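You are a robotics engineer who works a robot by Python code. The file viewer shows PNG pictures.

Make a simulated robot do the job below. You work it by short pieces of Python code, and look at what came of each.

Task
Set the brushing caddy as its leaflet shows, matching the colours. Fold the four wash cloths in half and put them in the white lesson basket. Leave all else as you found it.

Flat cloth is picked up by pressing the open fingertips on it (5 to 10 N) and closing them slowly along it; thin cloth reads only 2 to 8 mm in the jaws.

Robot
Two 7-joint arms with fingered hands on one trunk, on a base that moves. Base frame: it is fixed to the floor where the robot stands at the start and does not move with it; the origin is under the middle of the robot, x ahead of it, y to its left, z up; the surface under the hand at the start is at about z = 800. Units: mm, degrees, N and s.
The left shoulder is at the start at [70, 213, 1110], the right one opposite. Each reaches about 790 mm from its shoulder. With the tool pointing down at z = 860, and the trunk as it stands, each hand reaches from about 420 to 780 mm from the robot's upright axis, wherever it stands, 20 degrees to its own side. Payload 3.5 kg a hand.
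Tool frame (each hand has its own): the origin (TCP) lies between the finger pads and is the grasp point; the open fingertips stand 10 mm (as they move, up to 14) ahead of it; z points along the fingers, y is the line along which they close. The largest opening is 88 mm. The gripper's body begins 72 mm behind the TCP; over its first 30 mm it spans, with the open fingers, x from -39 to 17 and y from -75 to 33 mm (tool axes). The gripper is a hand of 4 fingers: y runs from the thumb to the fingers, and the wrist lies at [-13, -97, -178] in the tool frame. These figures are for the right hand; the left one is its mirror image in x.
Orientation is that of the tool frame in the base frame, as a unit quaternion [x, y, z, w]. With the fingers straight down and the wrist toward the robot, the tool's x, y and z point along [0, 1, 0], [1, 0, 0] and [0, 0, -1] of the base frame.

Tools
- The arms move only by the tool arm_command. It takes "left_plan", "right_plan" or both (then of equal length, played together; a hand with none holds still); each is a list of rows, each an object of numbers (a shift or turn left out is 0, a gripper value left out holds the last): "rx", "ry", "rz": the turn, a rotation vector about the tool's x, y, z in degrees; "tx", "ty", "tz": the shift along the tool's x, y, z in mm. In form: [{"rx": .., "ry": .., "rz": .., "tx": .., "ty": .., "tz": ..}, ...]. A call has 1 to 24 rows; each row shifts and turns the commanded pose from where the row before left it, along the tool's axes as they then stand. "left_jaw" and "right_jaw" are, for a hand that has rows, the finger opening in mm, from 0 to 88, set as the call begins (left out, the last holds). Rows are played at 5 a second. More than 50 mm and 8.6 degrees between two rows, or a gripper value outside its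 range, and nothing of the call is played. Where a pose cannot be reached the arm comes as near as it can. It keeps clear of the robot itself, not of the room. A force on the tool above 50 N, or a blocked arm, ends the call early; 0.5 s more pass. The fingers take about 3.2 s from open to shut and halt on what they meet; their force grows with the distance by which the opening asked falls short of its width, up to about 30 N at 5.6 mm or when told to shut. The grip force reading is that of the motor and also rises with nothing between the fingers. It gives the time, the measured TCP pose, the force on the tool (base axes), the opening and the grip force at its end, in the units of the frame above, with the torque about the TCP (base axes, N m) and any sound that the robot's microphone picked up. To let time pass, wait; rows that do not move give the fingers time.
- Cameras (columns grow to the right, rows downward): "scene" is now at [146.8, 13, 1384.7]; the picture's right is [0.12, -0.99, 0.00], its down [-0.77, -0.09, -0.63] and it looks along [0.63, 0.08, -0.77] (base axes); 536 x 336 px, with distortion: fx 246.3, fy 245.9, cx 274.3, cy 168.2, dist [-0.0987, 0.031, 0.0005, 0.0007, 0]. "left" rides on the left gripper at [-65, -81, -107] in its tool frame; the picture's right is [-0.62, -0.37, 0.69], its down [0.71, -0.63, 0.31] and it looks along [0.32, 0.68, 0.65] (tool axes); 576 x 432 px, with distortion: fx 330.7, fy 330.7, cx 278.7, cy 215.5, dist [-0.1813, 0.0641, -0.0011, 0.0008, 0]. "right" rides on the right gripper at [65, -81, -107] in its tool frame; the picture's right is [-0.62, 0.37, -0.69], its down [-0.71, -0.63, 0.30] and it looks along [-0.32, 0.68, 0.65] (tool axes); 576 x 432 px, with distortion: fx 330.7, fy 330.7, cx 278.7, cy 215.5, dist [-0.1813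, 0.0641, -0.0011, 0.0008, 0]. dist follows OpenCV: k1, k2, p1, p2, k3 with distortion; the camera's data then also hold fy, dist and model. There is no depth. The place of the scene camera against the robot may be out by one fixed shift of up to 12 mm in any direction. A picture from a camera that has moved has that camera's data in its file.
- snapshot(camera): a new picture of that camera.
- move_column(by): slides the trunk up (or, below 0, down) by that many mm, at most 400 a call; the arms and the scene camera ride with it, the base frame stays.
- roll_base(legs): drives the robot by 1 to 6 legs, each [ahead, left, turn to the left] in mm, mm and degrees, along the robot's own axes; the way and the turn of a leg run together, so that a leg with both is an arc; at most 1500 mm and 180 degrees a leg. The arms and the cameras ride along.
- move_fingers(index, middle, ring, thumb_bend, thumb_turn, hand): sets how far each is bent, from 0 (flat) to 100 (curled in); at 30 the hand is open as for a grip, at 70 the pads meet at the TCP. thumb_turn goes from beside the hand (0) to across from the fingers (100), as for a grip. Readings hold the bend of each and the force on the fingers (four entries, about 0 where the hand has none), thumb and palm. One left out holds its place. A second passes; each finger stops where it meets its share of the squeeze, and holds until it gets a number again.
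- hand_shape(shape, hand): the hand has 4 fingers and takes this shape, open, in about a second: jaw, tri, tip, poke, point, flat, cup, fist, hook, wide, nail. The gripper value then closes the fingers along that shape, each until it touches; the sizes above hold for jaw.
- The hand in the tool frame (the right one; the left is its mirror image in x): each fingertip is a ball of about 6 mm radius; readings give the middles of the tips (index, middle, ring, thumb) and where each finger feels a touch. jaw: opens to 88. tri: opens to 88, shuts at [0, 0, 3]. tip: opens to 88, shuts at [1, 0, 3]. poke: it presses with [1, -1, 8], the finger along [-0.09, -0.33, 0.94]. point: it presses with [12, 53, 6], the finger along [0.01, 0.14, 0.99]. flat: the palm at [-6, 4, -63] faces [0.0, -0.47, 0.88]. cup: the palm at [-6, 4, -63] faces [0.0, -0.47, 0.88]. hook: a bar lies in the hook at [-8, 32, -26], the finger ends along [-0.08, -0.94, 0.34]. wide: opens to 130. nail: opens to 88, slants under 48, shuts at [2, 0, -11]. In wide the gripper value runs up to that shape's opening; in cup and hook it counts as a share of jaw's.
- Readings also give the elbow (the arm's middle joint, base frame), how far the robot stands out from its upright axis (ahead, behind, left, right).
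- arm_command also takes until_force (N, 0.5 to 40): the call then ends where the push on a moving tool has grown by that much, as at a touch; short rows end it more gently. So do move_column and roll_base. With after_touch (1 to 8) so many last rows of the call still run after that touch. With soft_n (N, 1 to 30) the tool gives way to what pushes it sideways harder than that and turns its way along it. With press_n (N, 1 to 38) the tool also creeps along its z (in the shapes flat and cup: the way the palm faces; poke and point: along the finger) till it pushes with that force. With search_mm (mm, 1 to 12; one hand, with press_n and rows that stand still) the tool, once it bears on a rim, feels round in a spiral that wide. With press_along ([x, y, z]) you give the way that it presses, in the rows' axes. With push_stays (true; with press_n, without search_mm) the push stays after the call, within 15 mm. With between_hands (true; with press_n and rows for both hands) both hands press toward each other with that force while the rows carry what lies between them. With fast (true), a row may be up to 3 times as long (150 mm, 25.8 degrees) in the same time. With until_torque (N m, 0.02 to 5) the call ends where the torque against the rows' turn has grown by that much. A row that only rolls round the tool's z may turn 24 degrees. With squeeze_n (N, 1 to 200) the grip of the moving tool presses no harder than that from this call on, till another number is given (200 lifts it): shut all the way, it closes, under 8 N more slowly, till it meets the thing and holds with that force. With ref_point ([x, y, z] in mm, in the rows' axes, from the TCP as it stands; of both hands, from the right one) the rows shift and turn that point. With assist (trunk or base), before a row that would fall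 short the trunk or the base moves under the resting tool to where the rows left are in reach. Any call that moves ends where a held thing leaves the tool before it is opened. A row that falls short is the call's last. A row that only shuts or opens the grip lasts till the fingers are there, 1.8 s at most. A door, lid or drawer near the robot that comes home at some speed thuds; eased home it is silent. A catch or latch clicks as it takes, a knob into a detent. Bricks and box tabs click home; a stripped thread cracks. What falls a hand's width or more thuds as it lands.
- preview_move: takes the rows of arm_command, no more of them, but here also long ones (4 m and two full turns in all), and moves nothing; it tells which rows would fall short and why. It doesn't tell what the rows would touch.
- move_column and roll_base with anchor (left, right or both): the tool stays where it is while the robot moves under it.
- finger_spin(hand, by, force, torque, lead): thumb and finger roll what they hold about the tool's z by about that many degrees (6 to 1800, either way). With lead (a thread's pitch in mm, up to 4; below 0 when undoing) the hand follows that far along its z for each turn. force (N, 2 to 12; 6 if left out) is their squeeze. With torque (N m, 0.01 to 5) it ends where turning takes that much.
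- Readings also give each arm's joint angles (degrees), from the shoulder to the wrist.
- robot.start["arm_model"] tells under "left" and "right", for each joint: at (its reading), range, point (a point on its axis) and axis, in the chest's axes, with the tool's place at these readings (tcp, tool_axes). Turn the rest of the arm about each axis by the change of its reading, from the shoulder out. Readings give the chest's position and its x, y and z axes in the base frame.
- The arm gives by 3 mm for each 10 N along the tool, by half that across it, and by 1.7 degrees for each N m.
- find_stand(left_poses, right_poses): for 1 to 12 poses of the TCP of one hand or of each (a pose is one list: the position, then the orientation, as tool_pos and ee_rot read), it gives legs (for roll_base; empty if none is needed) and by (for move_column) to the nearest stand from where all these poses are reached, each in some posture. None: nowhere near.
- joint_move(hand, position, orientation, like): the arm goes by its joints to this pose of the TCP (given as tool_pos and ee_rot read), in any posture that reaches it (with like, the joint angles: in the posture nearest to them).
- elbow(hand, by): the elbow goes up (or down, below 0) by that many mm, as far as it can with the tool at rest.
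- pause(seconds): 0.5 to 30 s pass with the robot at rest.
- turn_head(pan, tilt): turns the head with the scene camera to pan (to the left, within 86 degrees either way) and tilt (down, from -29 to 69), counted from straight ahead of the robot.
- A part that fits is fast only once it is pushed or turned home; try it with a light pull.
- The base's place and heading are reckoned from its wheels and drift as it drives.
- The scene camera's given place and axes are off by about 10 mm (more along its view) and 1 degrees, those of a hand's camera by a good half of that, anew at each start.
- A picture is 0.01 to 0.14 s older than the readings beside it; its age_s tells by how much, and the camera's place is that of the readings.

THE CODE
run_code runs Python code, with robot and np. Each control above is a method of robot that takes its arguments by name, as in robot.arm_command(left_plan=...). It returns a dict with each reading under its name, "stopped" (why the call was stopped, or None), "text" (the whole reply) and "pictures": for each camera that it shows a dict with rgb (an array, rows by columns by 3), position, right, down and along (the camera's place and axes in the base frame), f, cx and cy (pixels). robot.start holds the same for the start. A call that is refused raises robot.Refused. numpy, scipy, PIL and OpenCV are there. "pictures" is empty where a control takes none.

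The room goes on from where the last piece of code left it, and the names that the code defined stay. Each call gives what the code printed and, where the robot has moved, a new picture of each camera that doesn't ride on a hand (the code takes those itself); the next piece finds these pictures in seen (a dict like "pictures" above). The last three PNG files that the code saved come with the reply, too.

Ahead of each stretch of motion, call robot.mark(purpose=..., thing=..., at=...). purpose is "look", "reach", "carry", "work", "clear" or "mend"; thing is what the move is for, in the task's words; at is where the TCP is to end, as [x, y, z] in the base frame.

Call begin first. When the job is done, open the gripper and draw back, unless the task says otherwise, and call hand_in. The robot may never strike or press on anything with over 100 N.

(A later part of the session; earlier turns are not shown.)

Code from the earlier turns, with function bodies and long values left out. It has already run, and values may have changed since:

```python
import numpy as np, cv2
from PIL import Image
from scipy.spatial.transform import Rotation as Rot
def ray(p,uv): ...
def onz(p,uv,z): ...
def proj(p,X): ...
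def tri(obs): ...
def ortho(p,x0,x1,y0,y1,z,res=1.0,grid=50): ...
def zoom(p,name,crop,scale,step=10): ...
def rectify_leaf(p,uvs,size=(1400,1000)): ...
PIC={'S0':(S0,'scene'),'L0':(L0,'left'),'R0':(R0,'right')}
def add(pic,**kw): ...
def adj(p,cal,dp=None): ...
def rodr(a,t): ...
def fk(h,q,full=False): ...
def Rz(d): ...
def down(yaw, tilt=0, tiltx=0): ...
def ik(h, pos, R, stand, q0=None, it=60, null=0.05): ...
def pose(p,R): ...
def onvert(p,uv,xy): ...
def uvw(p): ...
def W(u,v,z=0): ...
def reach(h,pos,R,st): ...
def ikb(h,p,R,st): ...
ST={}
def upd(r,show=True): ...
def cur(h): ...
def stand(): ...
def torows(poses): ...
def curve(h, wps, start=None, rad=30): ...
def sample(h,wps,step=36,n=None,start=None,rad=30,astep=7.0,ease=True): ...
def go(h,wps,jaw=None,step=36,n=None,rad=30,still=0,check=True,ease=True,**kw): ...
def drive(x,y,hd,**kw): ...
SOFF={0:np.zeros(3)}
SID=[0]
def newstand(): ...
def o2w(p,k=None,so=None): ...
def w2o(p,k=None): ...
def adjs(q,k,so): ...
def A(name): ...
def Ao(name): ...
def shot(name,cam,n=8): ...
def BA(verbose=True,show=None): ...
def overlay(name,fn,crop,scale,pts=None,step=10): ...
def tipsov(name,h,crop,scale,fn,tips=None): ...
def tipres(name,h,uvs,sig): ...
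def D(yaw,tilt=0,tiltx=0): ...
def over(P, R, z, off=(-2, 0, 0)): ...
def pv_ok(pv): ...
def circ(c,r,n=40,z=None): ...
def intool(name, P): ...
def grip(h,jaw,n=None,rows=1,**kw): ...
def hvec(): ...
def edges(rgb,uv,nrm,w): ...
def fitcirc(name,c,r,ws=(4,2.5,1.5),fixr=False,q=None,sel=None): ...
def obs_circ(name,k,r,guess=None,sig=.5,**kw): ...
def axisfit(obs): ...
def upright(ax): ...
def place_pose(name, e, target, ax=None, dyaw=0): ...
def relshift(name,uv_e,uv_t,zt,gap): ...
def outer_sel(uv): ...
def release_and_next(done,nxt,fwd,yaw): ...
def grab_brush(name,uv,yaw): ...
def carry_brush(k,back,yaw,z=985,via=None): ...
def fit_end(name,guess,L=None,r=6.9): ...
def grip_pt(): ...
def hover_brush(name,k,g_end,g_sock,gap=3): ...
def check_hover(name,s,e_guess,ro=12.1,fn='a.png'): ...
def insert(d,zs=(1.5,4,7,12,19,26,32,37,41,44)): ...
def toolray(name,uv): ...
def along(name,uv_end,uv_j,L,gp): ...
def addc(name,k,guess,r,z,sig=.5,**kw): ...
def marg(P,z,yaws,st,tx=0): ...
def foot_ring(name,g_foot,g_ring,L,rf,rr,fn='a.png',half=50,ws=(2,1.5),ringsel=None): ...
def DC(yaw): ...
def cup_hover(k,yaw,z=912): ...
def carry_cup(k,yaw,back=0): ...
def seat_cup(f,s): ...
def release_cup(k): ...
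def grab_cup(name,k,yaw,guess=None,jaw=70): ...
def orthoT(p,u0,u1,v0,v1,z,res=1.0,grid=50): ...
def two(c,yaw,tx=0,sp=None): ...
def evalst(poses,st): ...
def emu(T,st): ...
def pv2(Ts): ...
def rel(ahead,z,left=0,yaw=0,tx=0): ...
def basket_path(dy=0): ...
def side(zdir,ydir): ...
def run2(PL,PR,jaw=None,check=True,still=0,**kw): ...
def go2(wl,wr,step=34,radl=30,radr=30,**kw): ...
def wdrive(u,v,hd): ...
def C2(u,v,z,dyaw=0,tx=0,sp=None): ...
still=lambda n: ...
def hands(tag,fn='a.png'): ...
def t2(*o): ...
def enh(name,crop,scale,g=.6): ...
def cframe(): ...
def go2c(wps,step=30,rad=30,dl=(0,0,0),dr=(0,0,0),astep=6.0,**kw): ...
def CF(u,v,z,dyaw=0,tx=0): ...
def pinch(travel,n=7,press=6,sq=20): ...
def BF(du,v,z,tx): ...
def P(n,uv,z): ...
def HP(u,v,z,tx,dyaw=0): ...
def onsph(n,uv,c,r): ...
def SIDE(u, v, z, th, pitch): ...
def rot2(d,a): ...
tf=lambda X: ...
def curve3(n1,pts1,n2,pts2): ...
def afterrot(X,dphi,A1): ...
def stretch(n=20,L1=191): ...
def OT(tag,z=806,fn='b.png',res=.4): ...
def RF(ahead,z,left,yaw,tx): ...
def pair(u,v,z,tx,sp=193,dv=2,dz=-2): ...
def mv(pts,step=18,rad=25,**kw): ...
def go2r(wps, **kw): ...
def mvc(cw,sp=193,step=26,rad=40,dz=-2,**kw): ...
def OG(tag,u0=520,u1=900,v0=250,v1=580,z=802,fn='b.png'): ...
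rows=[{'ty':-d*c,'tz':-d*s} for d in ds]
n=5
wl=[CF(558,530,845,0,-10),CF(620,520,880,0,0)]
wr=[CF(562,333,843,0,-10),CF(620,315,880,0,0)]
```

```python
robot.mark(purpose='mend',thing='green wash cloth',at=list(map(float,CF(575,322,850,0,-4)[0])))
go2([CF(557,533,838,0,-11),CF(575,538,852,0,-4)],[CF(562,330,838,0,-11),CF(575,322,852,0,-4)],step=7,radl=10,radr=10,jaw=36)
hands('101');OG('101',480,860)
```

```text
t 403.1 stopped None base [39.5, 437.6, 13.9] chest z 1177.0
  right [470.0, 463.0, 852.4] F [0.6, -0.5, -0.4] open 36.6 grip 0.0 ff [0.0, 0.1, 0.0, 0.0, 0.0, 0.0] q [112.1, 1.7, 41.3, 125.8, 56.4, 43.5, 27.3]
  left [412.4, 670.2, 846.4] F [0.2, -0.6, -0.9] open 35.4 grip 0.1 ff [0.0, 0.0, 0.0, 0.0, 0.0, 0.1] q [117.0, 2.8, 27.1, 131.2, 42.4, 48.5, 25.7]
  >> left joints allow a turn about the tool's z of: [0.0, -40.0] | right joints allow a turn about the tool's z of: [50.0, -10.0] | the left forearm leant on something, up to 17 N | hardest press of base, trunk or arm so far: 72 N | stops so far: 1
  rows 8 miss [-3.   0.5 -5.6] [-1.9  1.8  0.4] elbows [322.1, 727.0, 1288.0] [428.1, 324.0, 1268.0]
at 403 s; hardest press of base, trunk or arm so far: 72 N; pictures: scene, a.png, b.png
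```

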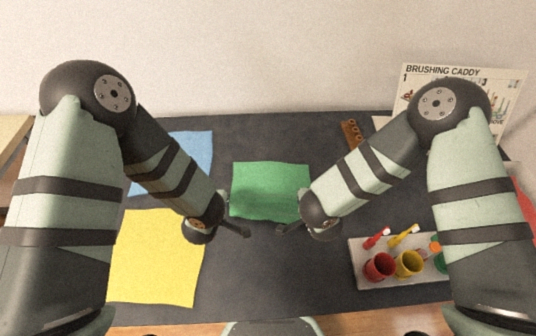

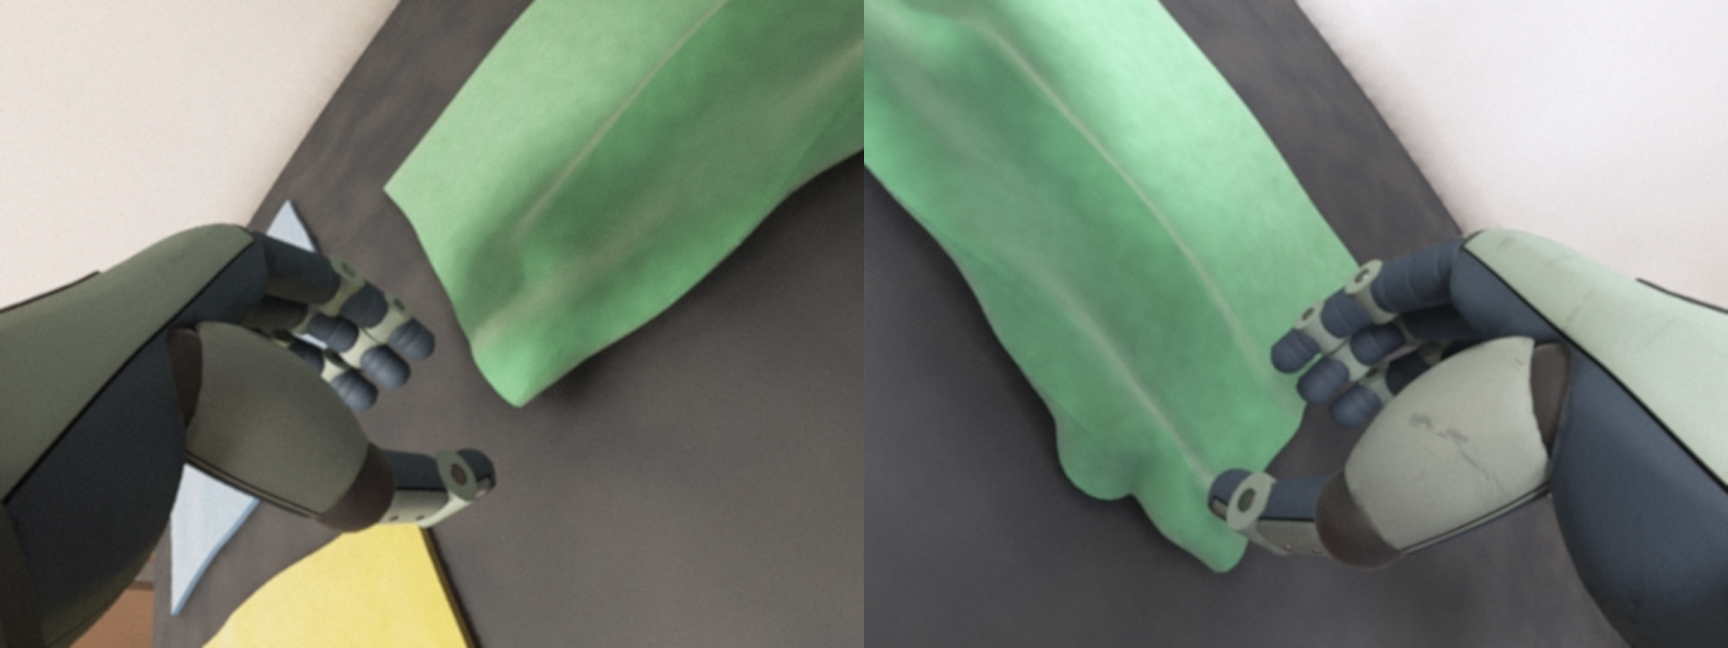

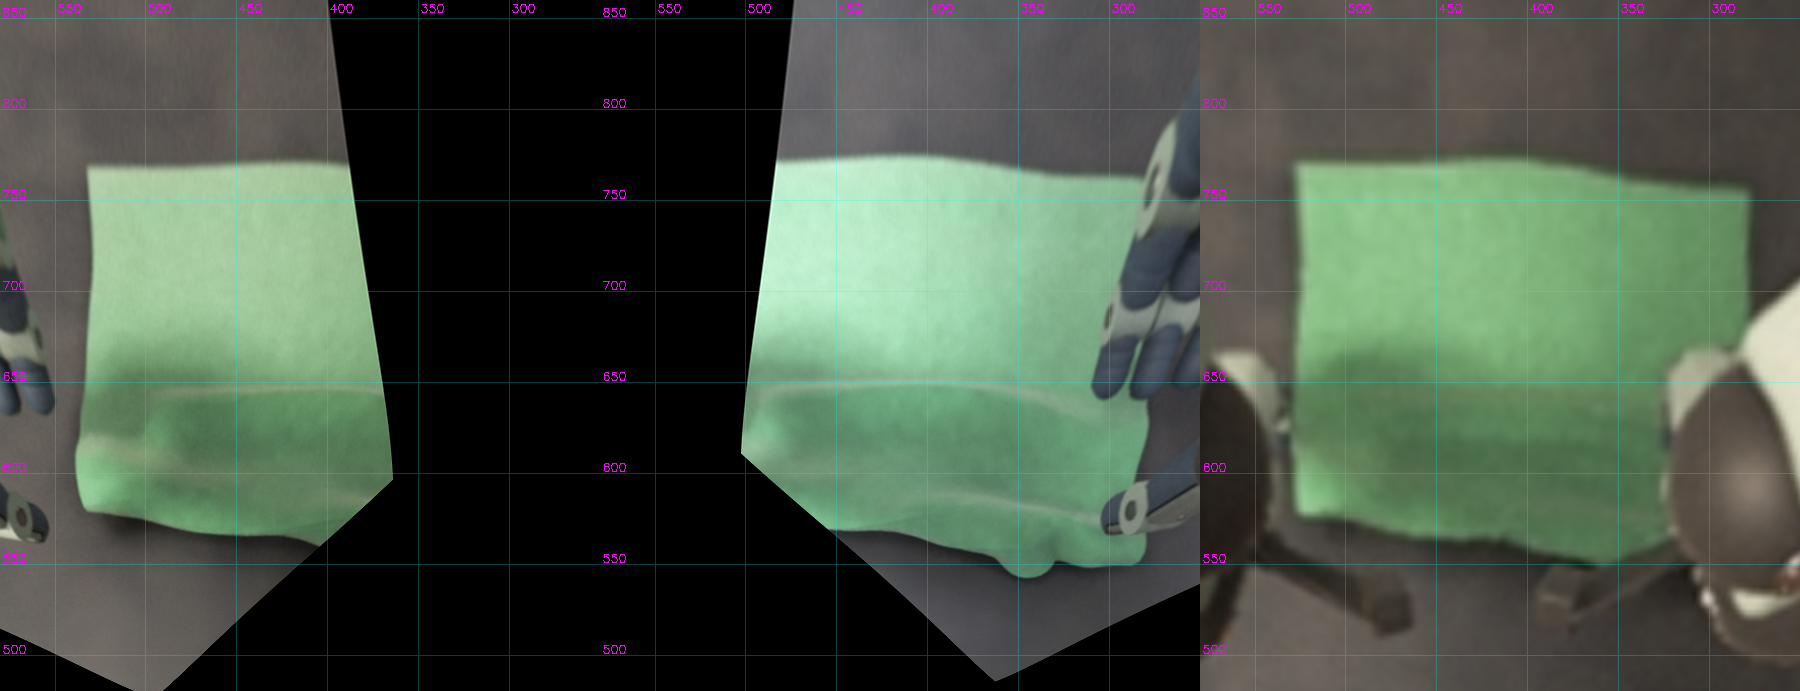

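```python
wl=[CF(630,512,858,-2,0),CF(649,505,845,-2,0),CF(649,505,818,-2,0)];wr=[CF(625,311,860,-2,0),CF(641,309,847,-2,0),CF(641,309,820,-2,0)]
robot.mark(purpose='reach',thing='green wash cloth',at=list(map(float,CF(641,309,812,-2,0)[0])))
go2(wl,wr,step=14,radl=14,radr=14)
r=upd(robot.arm_command(left_plan=still(5),right_plan=still(5),press_n=6))
print(r['left_elbow'],r['right_elbow'],[uvw(o2w(cur(h)[0])).round(1) for h in('left','right')])
hands('102');OG('102',480,860)
```

```text
t 405.6 stopped None base [39.5, 437.7, 13.8] chest z 1168.9
  right [538.4, 465.5, 818.5] F [0.2, -0.4, -0.1] open 36.6 grip 0.0 ff [0.0, 0.1, 0.1, 0.0, 0.1, 0.1] q [108.9, 8.3, 37.5, 109.2, 40.8, 33.5, 4.7]
  left [495.8, 657.2, 817.5] F [0.1, -0.5, -0.8] open 35.4 grip 0.0 ff [0.1, 0.0, 0.0, 0.1, 0.1, 0.0] q [113.4, 3.5, 27.6, 110.0, 30.7, 31.5, 6.2]
  >> left joints allow a turn about the tool's z of: [240.0, -70.0] | right joints allow a turn about the tool's z of: [70.0, -240.0] | hardest press of base, trunk or arm so far: 72 N | stops so far: 1
  rows 10 miss [ 0.4 -0.  -0.5] [-0.6 -0.4 -1.5] elbows [327.0, 732.0, 1263.1] [440.0, 290.2, 1243.1]
t 407.1 stopped None base [39.5, 437.7, 13.9] chest z 1169.2
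  right [538.9, 466.0, 811.6] F [0.3, -0.7, 6.6] open 33.4 grip 0.1 ff [0.1, 0.0, 0.0, 0.0, 0.0, 0.0] q [107.6, 7.9, 36.9, 107.9, 39.8, 34.0, 4.1]
  left [495.8, 656.8, 809.3] F [-1.1, -0.2, 6.6] open 36.1 grip 0.2 ff [0.0, 0.0, 0.0, 0.1, 0.0, 0.1] q [111.7, 3.1, 27.2, 108.6, 30.1, 32.0, 5.8]
  >> left joints allow a turn about the tool's z of: [240.0, -70.0] | right joints allow a turn about the tool's z of: [70.0, -240.0] | hardest press of base, trunk or arm so far: 72 N | stops so far: 1
[329.9, 731.0, 1255.0] [442.0, 293.0, 1236.1] [array([649.3, 504.5, 809.3]), array([640.9, 309.1, 811.6])]
at 407 s; hardest press of base, trunk or arm so far: 72 N; pictures: scene, a.png, b.png
```

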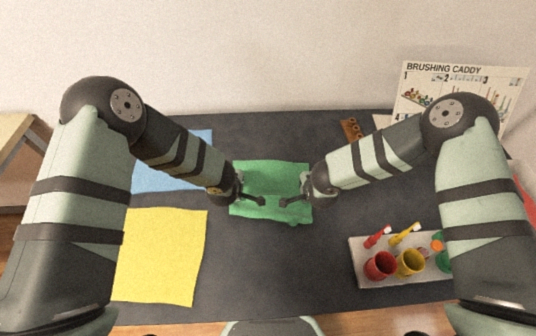

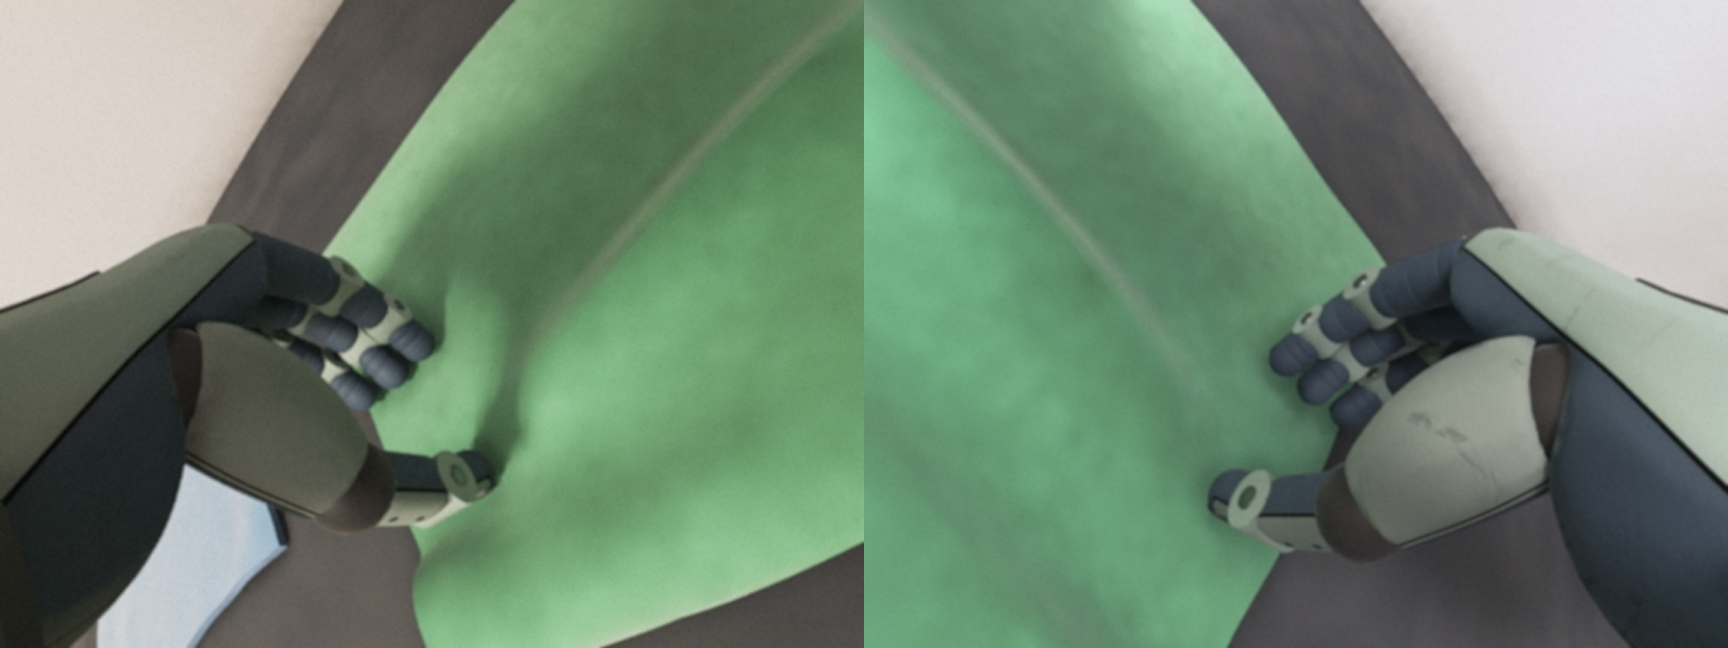

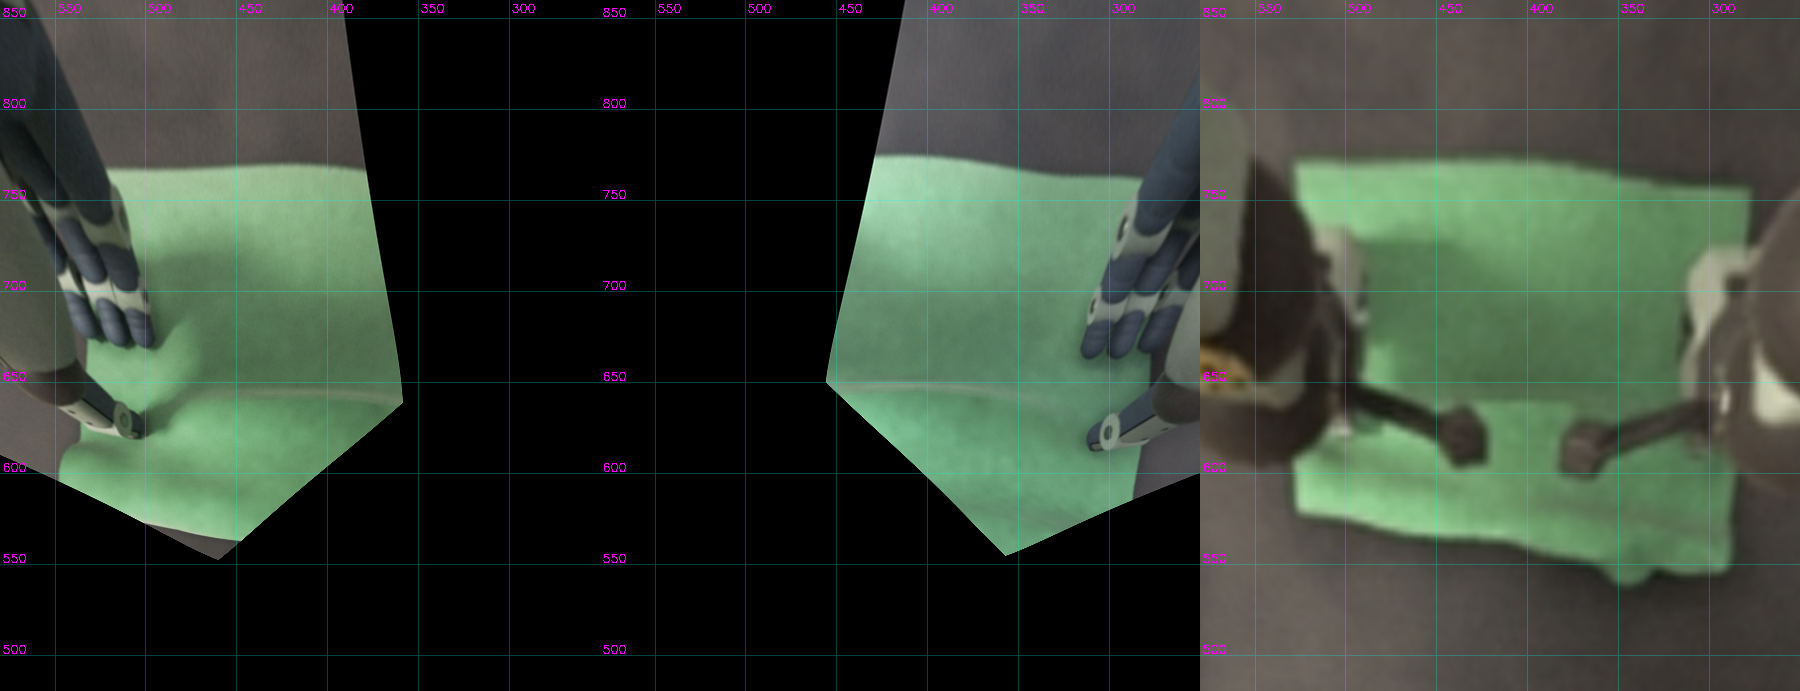

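```python
robot.mark(purpose='work',thing='green wash cloth',at=list(map(float,CF(654,309,811,-2,0)[0])))
pinch(13)
hands('103');OG('103',480,860,fn='c.png')
cw=[CF(662,407,880,-2,0),RF(520,1020,0,0,2)]
robot.mark(purpose='carry',thing='green wash cloth',at=list(map(float,cw[-1][0])))
sp=np.linalg.norm((cur('left')[0]-cur('right')[0])[:2]);print(sp)
mvc(cw,sp=sp-1.5,step=24,dz=-2.5)
hands('104')
Image.fromarray(enh('S104',(200,110,340,220),9)).save('b.png')
```

```text
t 409.2 stopped None base [39.5, 437.6, 13.9] chest z 1169.0
  right [551.1, 469.3, 811.4] F [-0.5, -0.1, 4.6] open 5.9 grip 19.9 ff [0.1, 0.0, 0.0, 0.1, 0.0, 0.0] q [107.4, 7.9, 36.6, 105.1, 38.3, 31.7, 1.9]
  left [508.2, 659.1, 807.9] F [-1.3, -0.7, 3.3] open 7.4 grip 20.0 ff [0.1, 0.0, 0.0, 0.1, 0.0, 0.0] q [111.3, 3.0, 26.9, 105.7, 28.9, 29.8, 4.1]
  >> left joints allow a turn about the tool's z of: [250.0, -70.0] | right joints allow a turn about the tool's z of: [70.0, -250.0] | hardest press of base, trunk or arm so far: 72 N | stops so far: 1
[[-5.5, -2.5, 2.0], [9.0, -0.4, -0.2], [22.9, -0.7, 1.2], [0.0, -15.6, 0.8]] [[5.8, 7.4, 2.1], [-9.6, 8.2, 2.3], [-23.0, 3.2, 0.1], [1.0, -6.7, 1.3]]
194.58789787651236
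t 412.0 stopped None base [39.5, 437.7, 13.8] chest z 1169.9
  right [567.9, 468.7, 1019.3] F [0.0, 1.3, -0.6] open 3.3 grip 20.3 ff [0.0, 0.0, 0.0, 0.0, 0.0, 0.0] q [136.7, 16.3, 46.9, 110.1, 48.7, 1.9, -1.2]
  left [521.8, 656.9, 1017.2] F [0.8, -2.1, -1.0] open 0.0 grip 19.9 ff [0.1, 0.0, 0.0, 0.0, 0.0, 0.1] q [143.4, 9.2, 35.2, 111.9, 36.0, -0.4, 3.8]
  >> left joints allow a turn about the tool's z of: [250.0, -70.0] | right joints allow a turn about the tool's z of: [70.0, -250.0] | hardest press of base, trunk or arm so far: 72 N | stops so far: 1
  rows 11 miss [ 0.8  0.7 -1.6] [ 0.4 -0.1 -1.9] elbows [237.1, 736.0, 1392.0] [377.9, 237.0, 1367.0]
at 412 s; hardest press of base, trunk or arm so far: 72 N; pictures: scene, c.png, a.png, b.png
```

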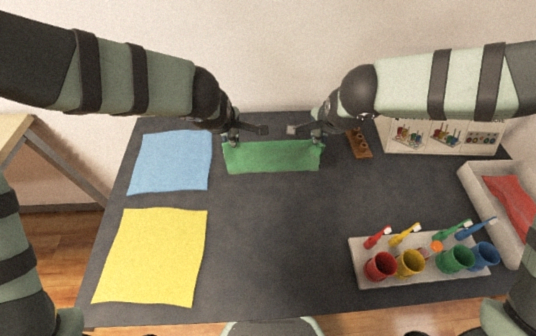

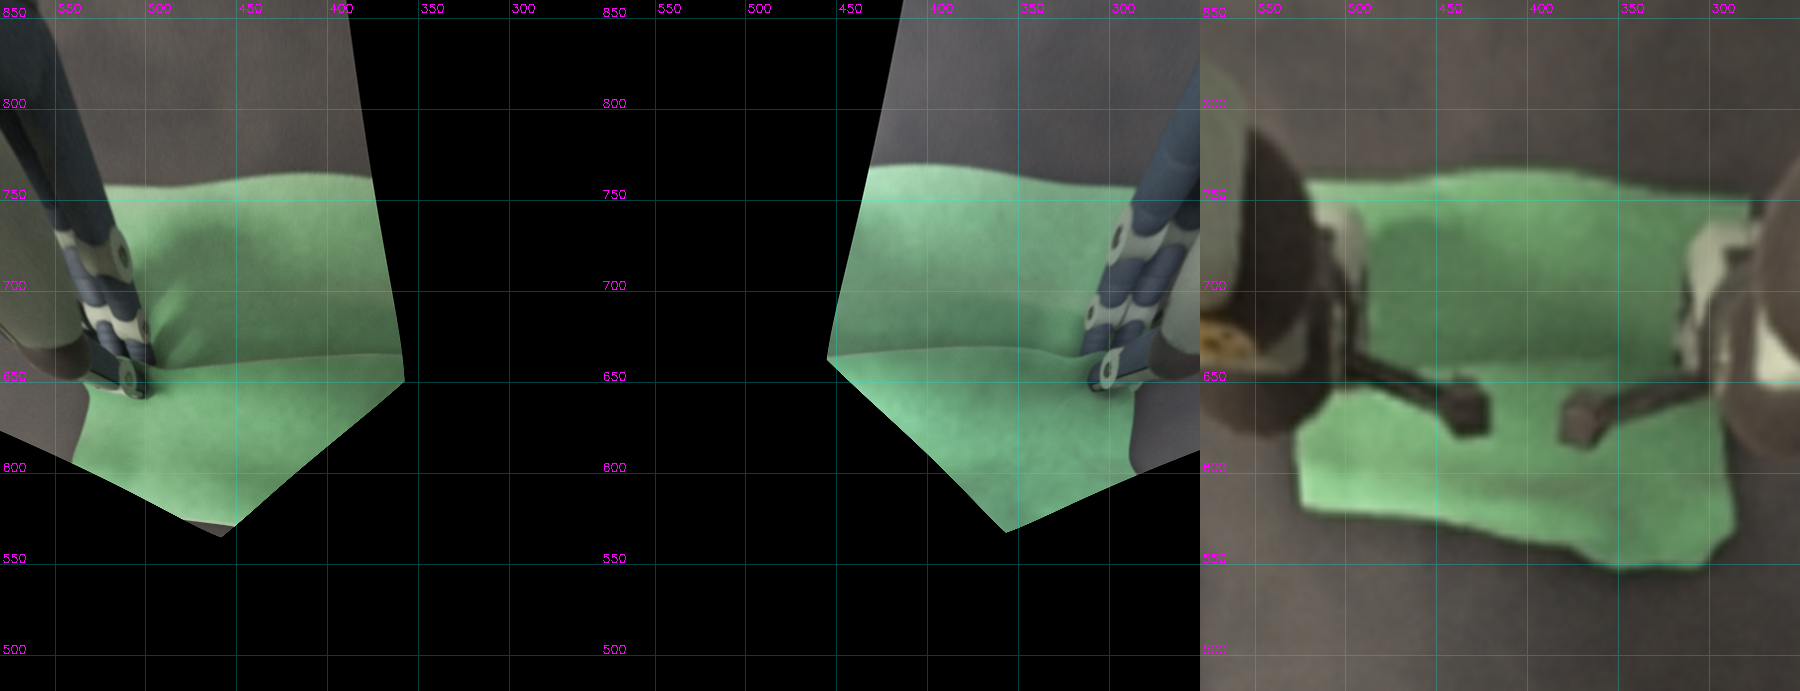

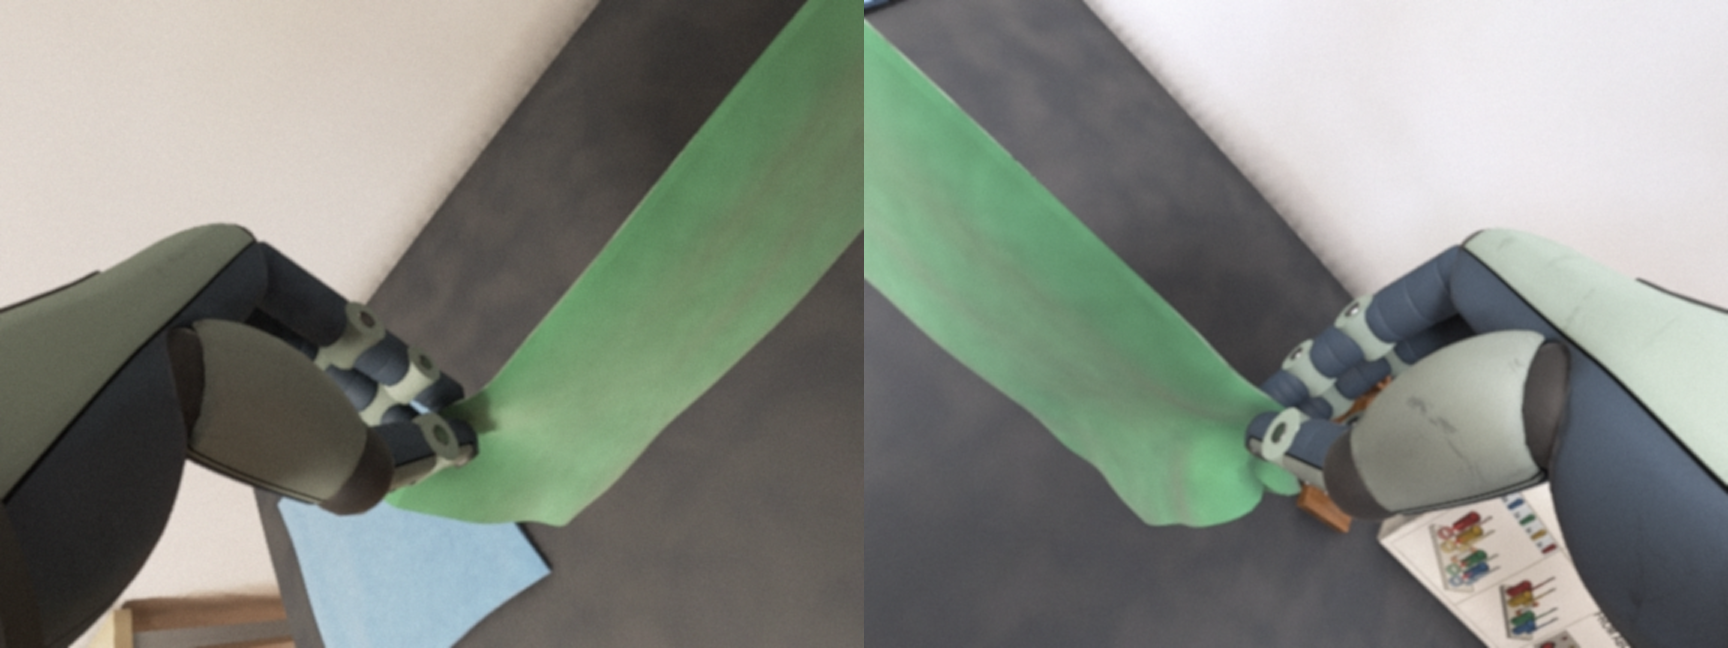

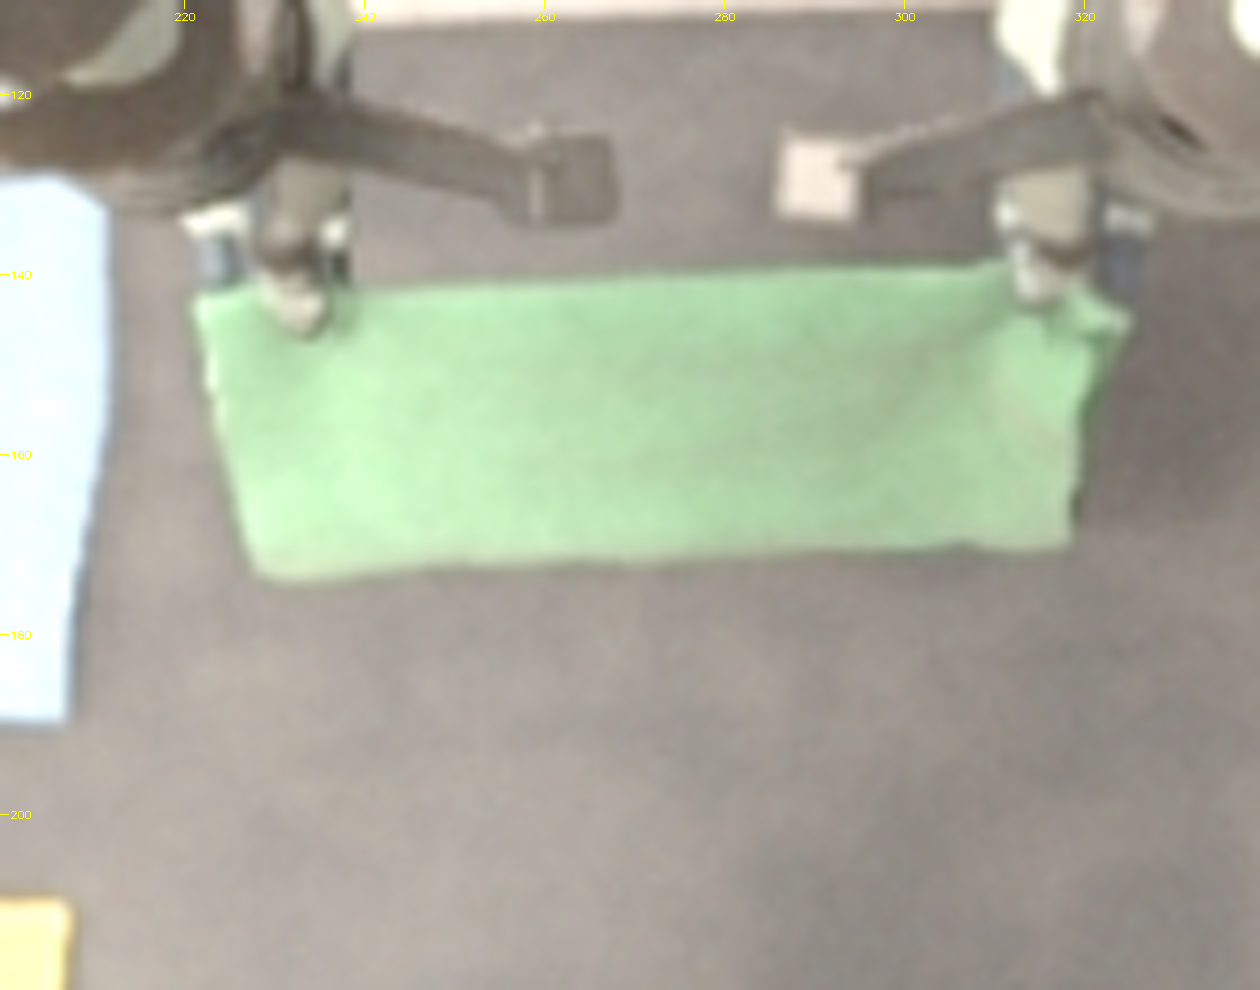

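```python
print(stand())
```

```text
(39.5, 437.7, 13.8, 1169.9)
at 412 s; hardest press of base, trunk or arm so far: 72 N; pictures: none, as the robot has not moved
```

```python
hands('105')
Image.fromarray(zoom(PIC['S105'][0],None,(0,0,536,336),2.6,0)).save('b.png')
print(SOFF,SID)
```

```text
{0: array([0., 0., 0.]), 1: array([-1.98318617,  1.39393192,  0.28225686]), 2: array([-2.6961777 , -3.20490829,  0.309334  ]), 3: array([-2.81290432, -1.52280336,  0.26315116]), 4: array([-2.9233024 , -2.06008774,  0.14812438]), 5: array([-2.85299385, -1.46548465,  0.26315116]), 6: array([-2.31265655, -2.35985193,  0.26315116]), 7: array([-2.95314572, -1.2535244 ,  0.26315116]), 8: array([-0.347585  ,  0.80802107, -0.27190655]), 9: array([-0.13150845,  0.47056554, -0.27190655]), 10: array([-0.34811925,  0.78287027, -0.27190655]), 11: array([-0.15940417,  0.51429193, -0.27190655]), 12: array([-0.36359183,  0.86215973, -0.27190655]), 13: array([ 0.60559248,  0.711795  , -0.27190655]), 14: array([-1.23762181, -0.88597072, -0.27190655]), 15: array([ 0.91966505, -0.12656161, -0.27190655]), 16: array([-1.20876457, -0.92447915, -0.27190655]), 17: array([ 0.8769317 , -0.13595156, -0.27190655])} [17]
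at 412 s; hardest press of base, trunk or arm so far: 72 N; pictures: a.png, b.png
```

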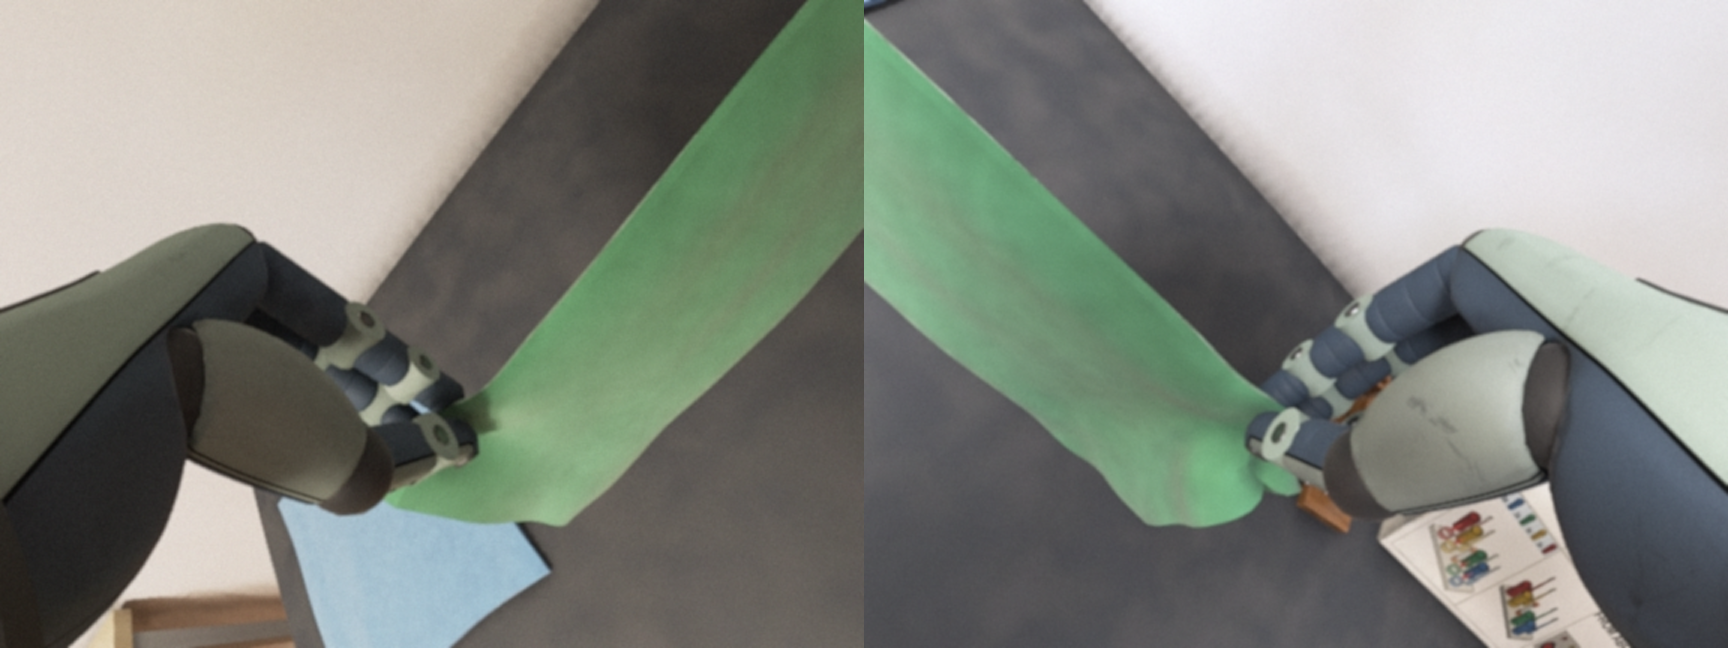

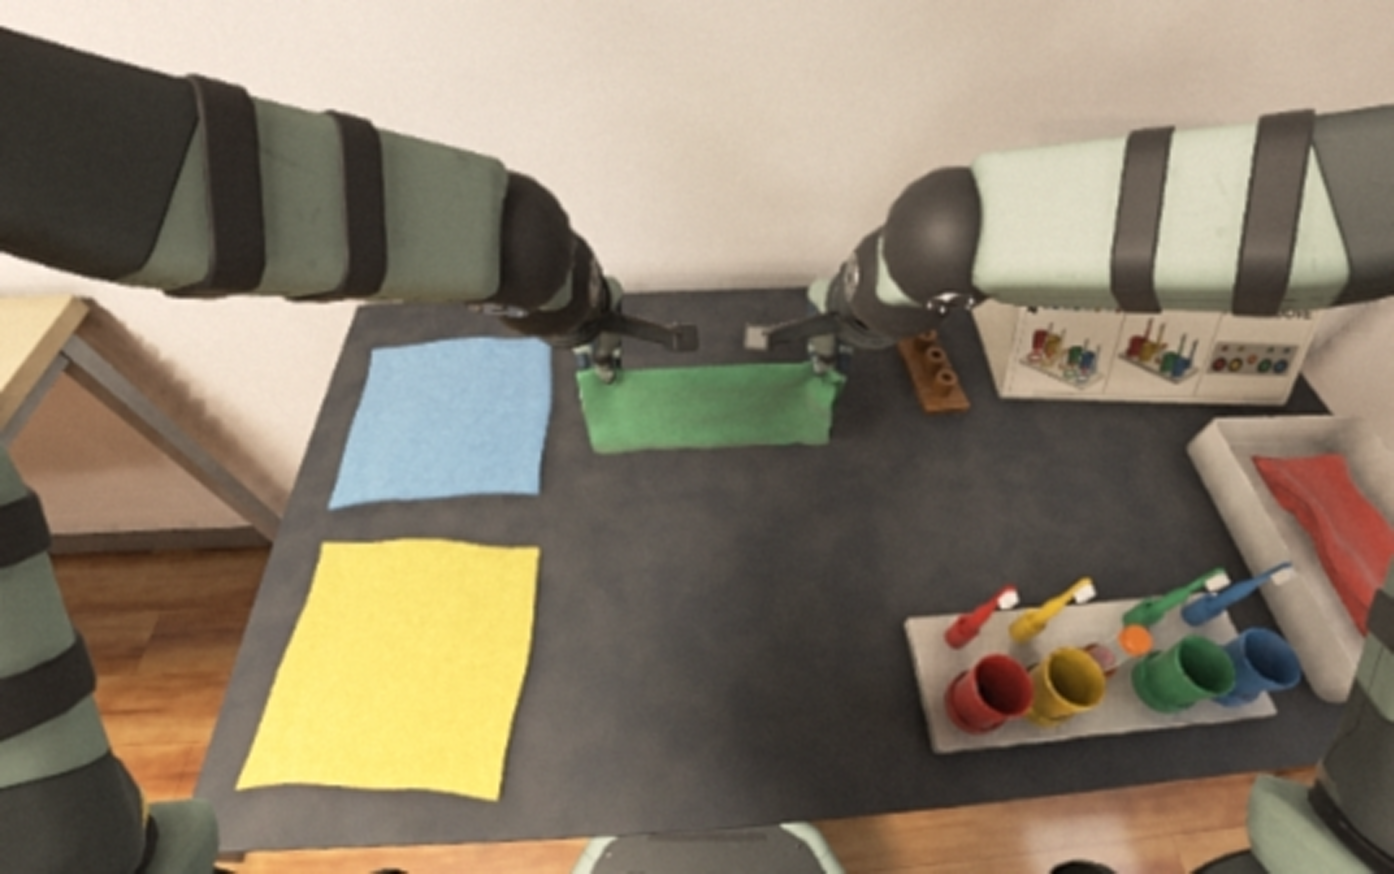

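```python
t2(('L105',(377,350)),('S105',(229.6,173.8)))
t2(('R105',(190.7,350)),('S105',(318.5,170.4)))
print(uvw(o2w(cur('left')[0])),uvw(o2w(cur('right')[0])))
Image.fromarray(np.hstack([enh('L105',(240,220,460,400),4,.9),enh('R105',(110,220,330,400),4,.9)])).save('a.png')
Image.fromarray(zoom(PIC['S105'][0],None,(210,120,340,190),10,10)).save('b.png')
```

```text
[644. 517. 921.] [6. 6.]
[654. 274. 911.] [2.4 2.4]
[ 674.38949313  497.80368571 1017.2       ] [ 669.62772777  304.09830223 1019.3       ]
at 412 s; hardest press of base, trunk or arm so far: 72 N; pictures: a.png, b.png
```

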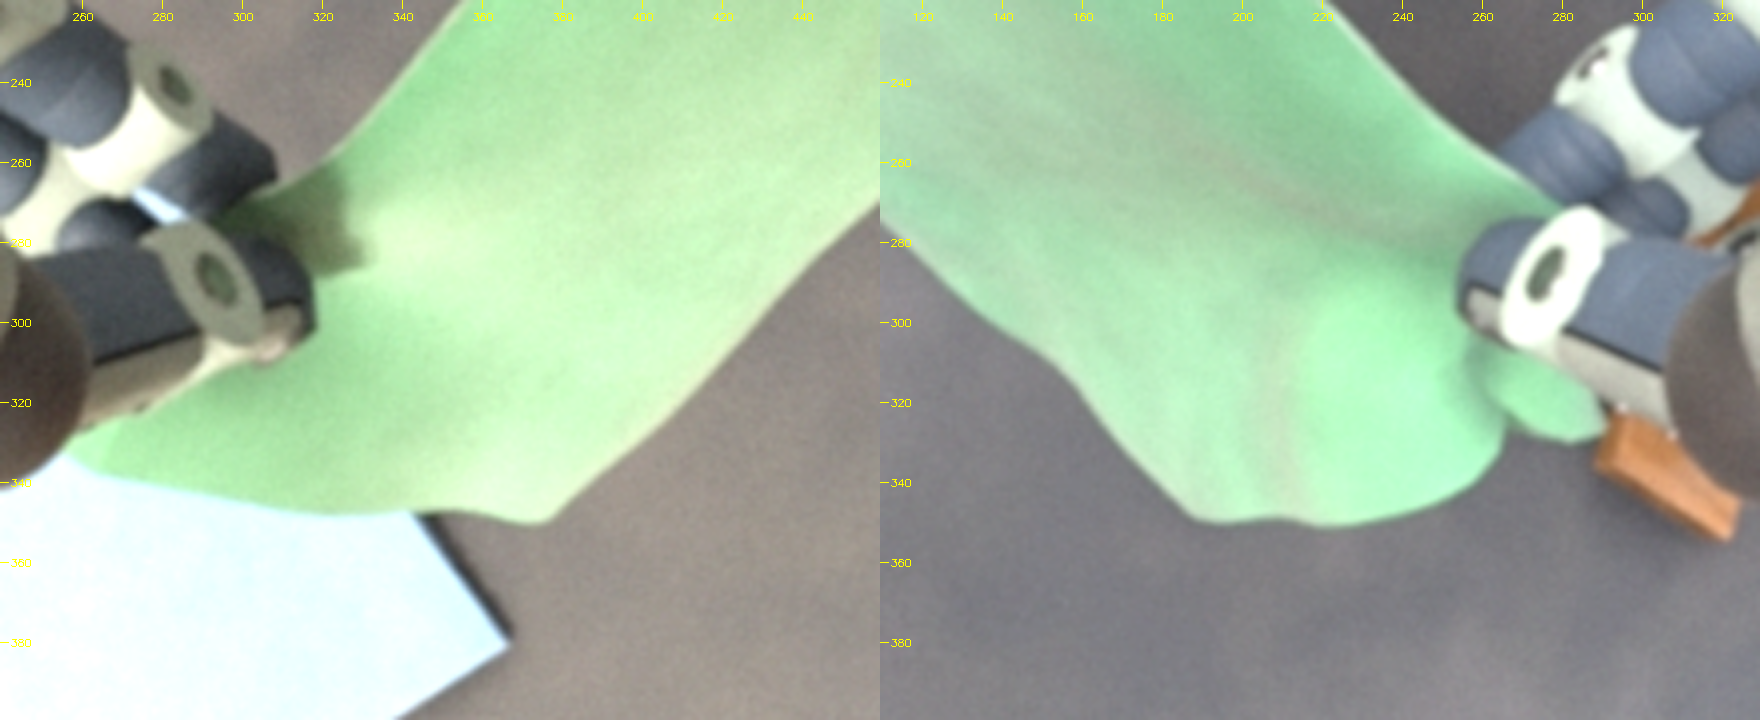

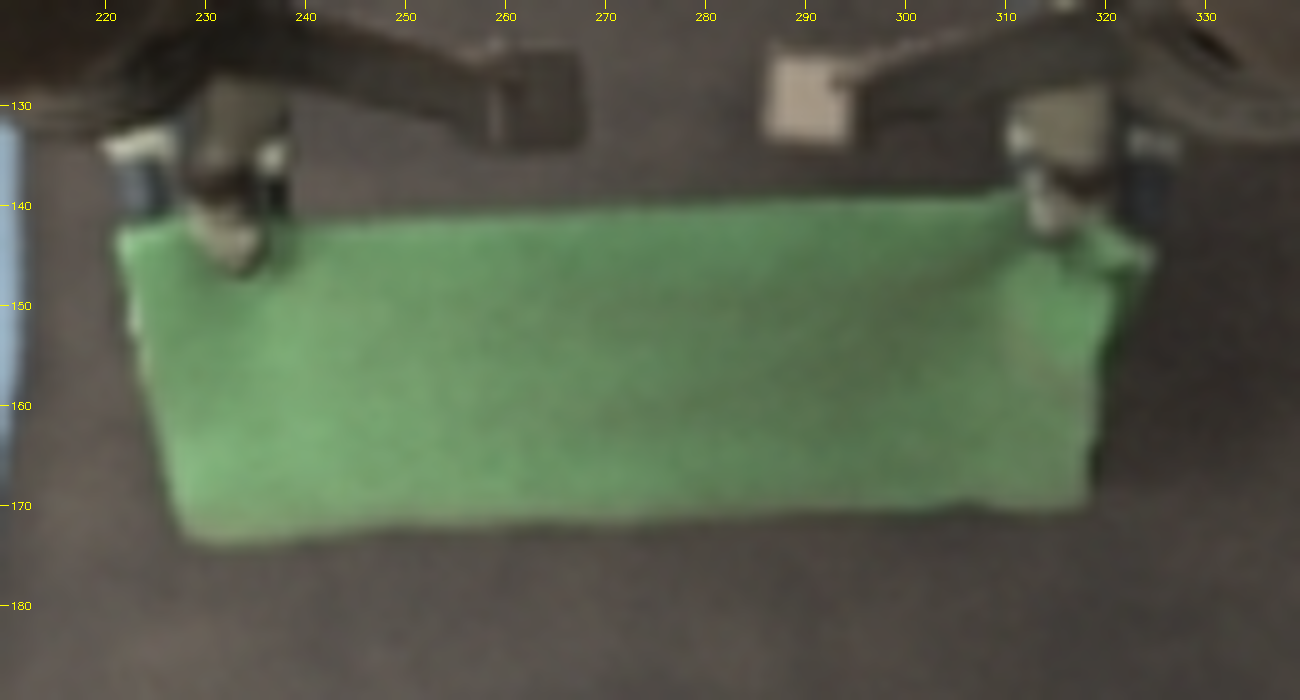

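```python
pl,Rl=cur('left');pr,Rr=cur('right');c,Rc=cframe()
S=A('S105')
for nm,X in (('L',pl),('R',pr),('c',c)):
    print(nm,proj(S,o2w(X)).round(1))
# rays in the centre frame (y,z) plane for the fold line and lower edge
def rayc(n,uv):
    p=A(n);o=w2o(np.array(p['position']));X=w2o(onz(p,uv,800));o=Rc.T@(o-c);X=Rc.T@(X-c);d=X-o;return o,d/np.linalg.norm(d)
def aty(n,uv,y):
    o,d=rayc(n,uv);return (o+d*(y-o[1])/d[1]).round(1)
for n,uvs in (('S105',[(270,140.7),(270,171.8),(229,173.8),(318,170.4)]),('L105',[(445,87),(460,270),(377,350),(575,152)]),('R105',[(150,160),(110,275),(190,349),(0,190)])):
    for uv in uvs: print(n,uv,[aty(n,uv,y) for y in(0,-10,-20,-30)])
```

```text
L [[231.6 138.9]]
R [[313.6 139. ]]
c [[272.7 138.9]]
S105 (270, 140.7) [array([6.2, 0. , 6.3]), array([  6.3, -10. ,  -4.4]), array([  6.4, -20. , -15.1]), array([  6.5, -30. , -25.8])]
S105 (270, 171.8) [array([  5.2,   0. , 132.8]), array([  5.3, -10. , 118.9]), array([  5.4, -20. , 105.1]), array([  5.5, -30. ,  91.2])]
S105 (229, 173.8) [array([120.7,   0. , 143.4]), array([117.9, -10. , 129.3]), array([115.2, -20. , 115.2]), array([112.4, -30. , 101. ])]
S105 (318, 170.4) [array([-128.2,    0. ,  125.1]), array([-124.7,  -10. ,  111.4]), array([-121.3,  -20. ,   97.8]), array([-117.9,  -30. ,   84.1])]
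L105 (445, 87) [array([-0.3,  0. , -4.1]), array([  3.8, -10. , -16. ]), array([  7.9, -20. , -27.9]), array([ 12. , -30. , -39.8])]
L105 (460, 270) [array([ 53.6,   0. , 154.3]), array([ 51.3, -10. , 123.6]), array([ 49., -20.,  93.]), array([ 46.7, -30. ,  62.3])]
L105 (377, 350) [array([155.5,   0. , 177.9]), array([141.1, -10. , 144.5]), array([126.8, -20. , 111. ]), array([112.5, -30. ,  77.6])]
L105 (575, 152) [array([-52.6,   0. , 134.4]), array([-42.3, -10. , 106.1]), array([-32. , -20. ,  77.8]), array([-21.7, -30. ,  49.5])]
R105 (150, 160) [array([-27.6,   0. ,   1.9]), array([-28.6, -10. , -11.7]), array([-29.5, -20. , -25.3]), array([-30.5, -30. , -38.9])]
R105 (110, 275) [array([-58.3,   0. , 125.8]), array([-55.2, -10. ,  96.1]), array([-52.2, -20. ,  66.4]), array([-49.2, -30. ,  36.7])]
R105 (190, 349) [array([-142.1,    0. ,  137.2]), array([-128.2,  -10. ,  106. ]), array([-114.3,  -20. ,   74.8]), array([-100.4,  -30. ,   43.7])]
R105 (0, 190) [array([ 33.5,   0. , 151.5]), array([ 24.6, -10. , 118.5]), array([ 15.8, -20. ,  85.5]), array([  6.9, -30. ,  52.4])]
at 412 s; hardest press of base, trunk or arm so far: 72 N; pictures: none, as the robot has not moved
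```

```python
robot.mark(purpose='carry',thing='green wash cloth',at=[float(x) for x in w2o(W(504,-380,1020))])
r=wdrive(190,-60,-38)
hands('106')
Image.fromarray(zoom(PIC['S106'][0],None,(0,0,536,336),2.6,0)).save('b.png')
print(uvw(o2w(cur('left')[0])),uvw(o2w(cur('right')[0])))
```

```text
t 415.2 stopped None base [201.9, -22.7, -22.6] chest z 1170.0
  right [647.1, -308.8, 1019.3] F [0.1, 0.8, -0.4] open 3.3 grip 19.8 ff [0.0, 0.1, 0.0, 0.0, 0.0, 0.0] q [136.6, 16.3, 46.9, 110.2, 48.7, 2.0, -1.2]
  left [721.5, -129.9, 1017.1] F [-0.7, -1.5, -1.1] open 0.0 grip 20.1 ff [0.0, 0.0, 0.0, 0.1, 0.0, 0.1] q [143.4, 9.2, 35.2, 112.0, 36.1, -0.3, 3.9]
  >> hardest press of base, trunk or arm so far: 72 N | stops so far: 1
[ 661.21080597 -313.8370305  1017.1       ] [ 542.58303442 -467.02979083 1019.3       ]
at 415 s; hardest press of base, trunk or arm so far: 72 N; pictures: scene, a.png, b.png
```

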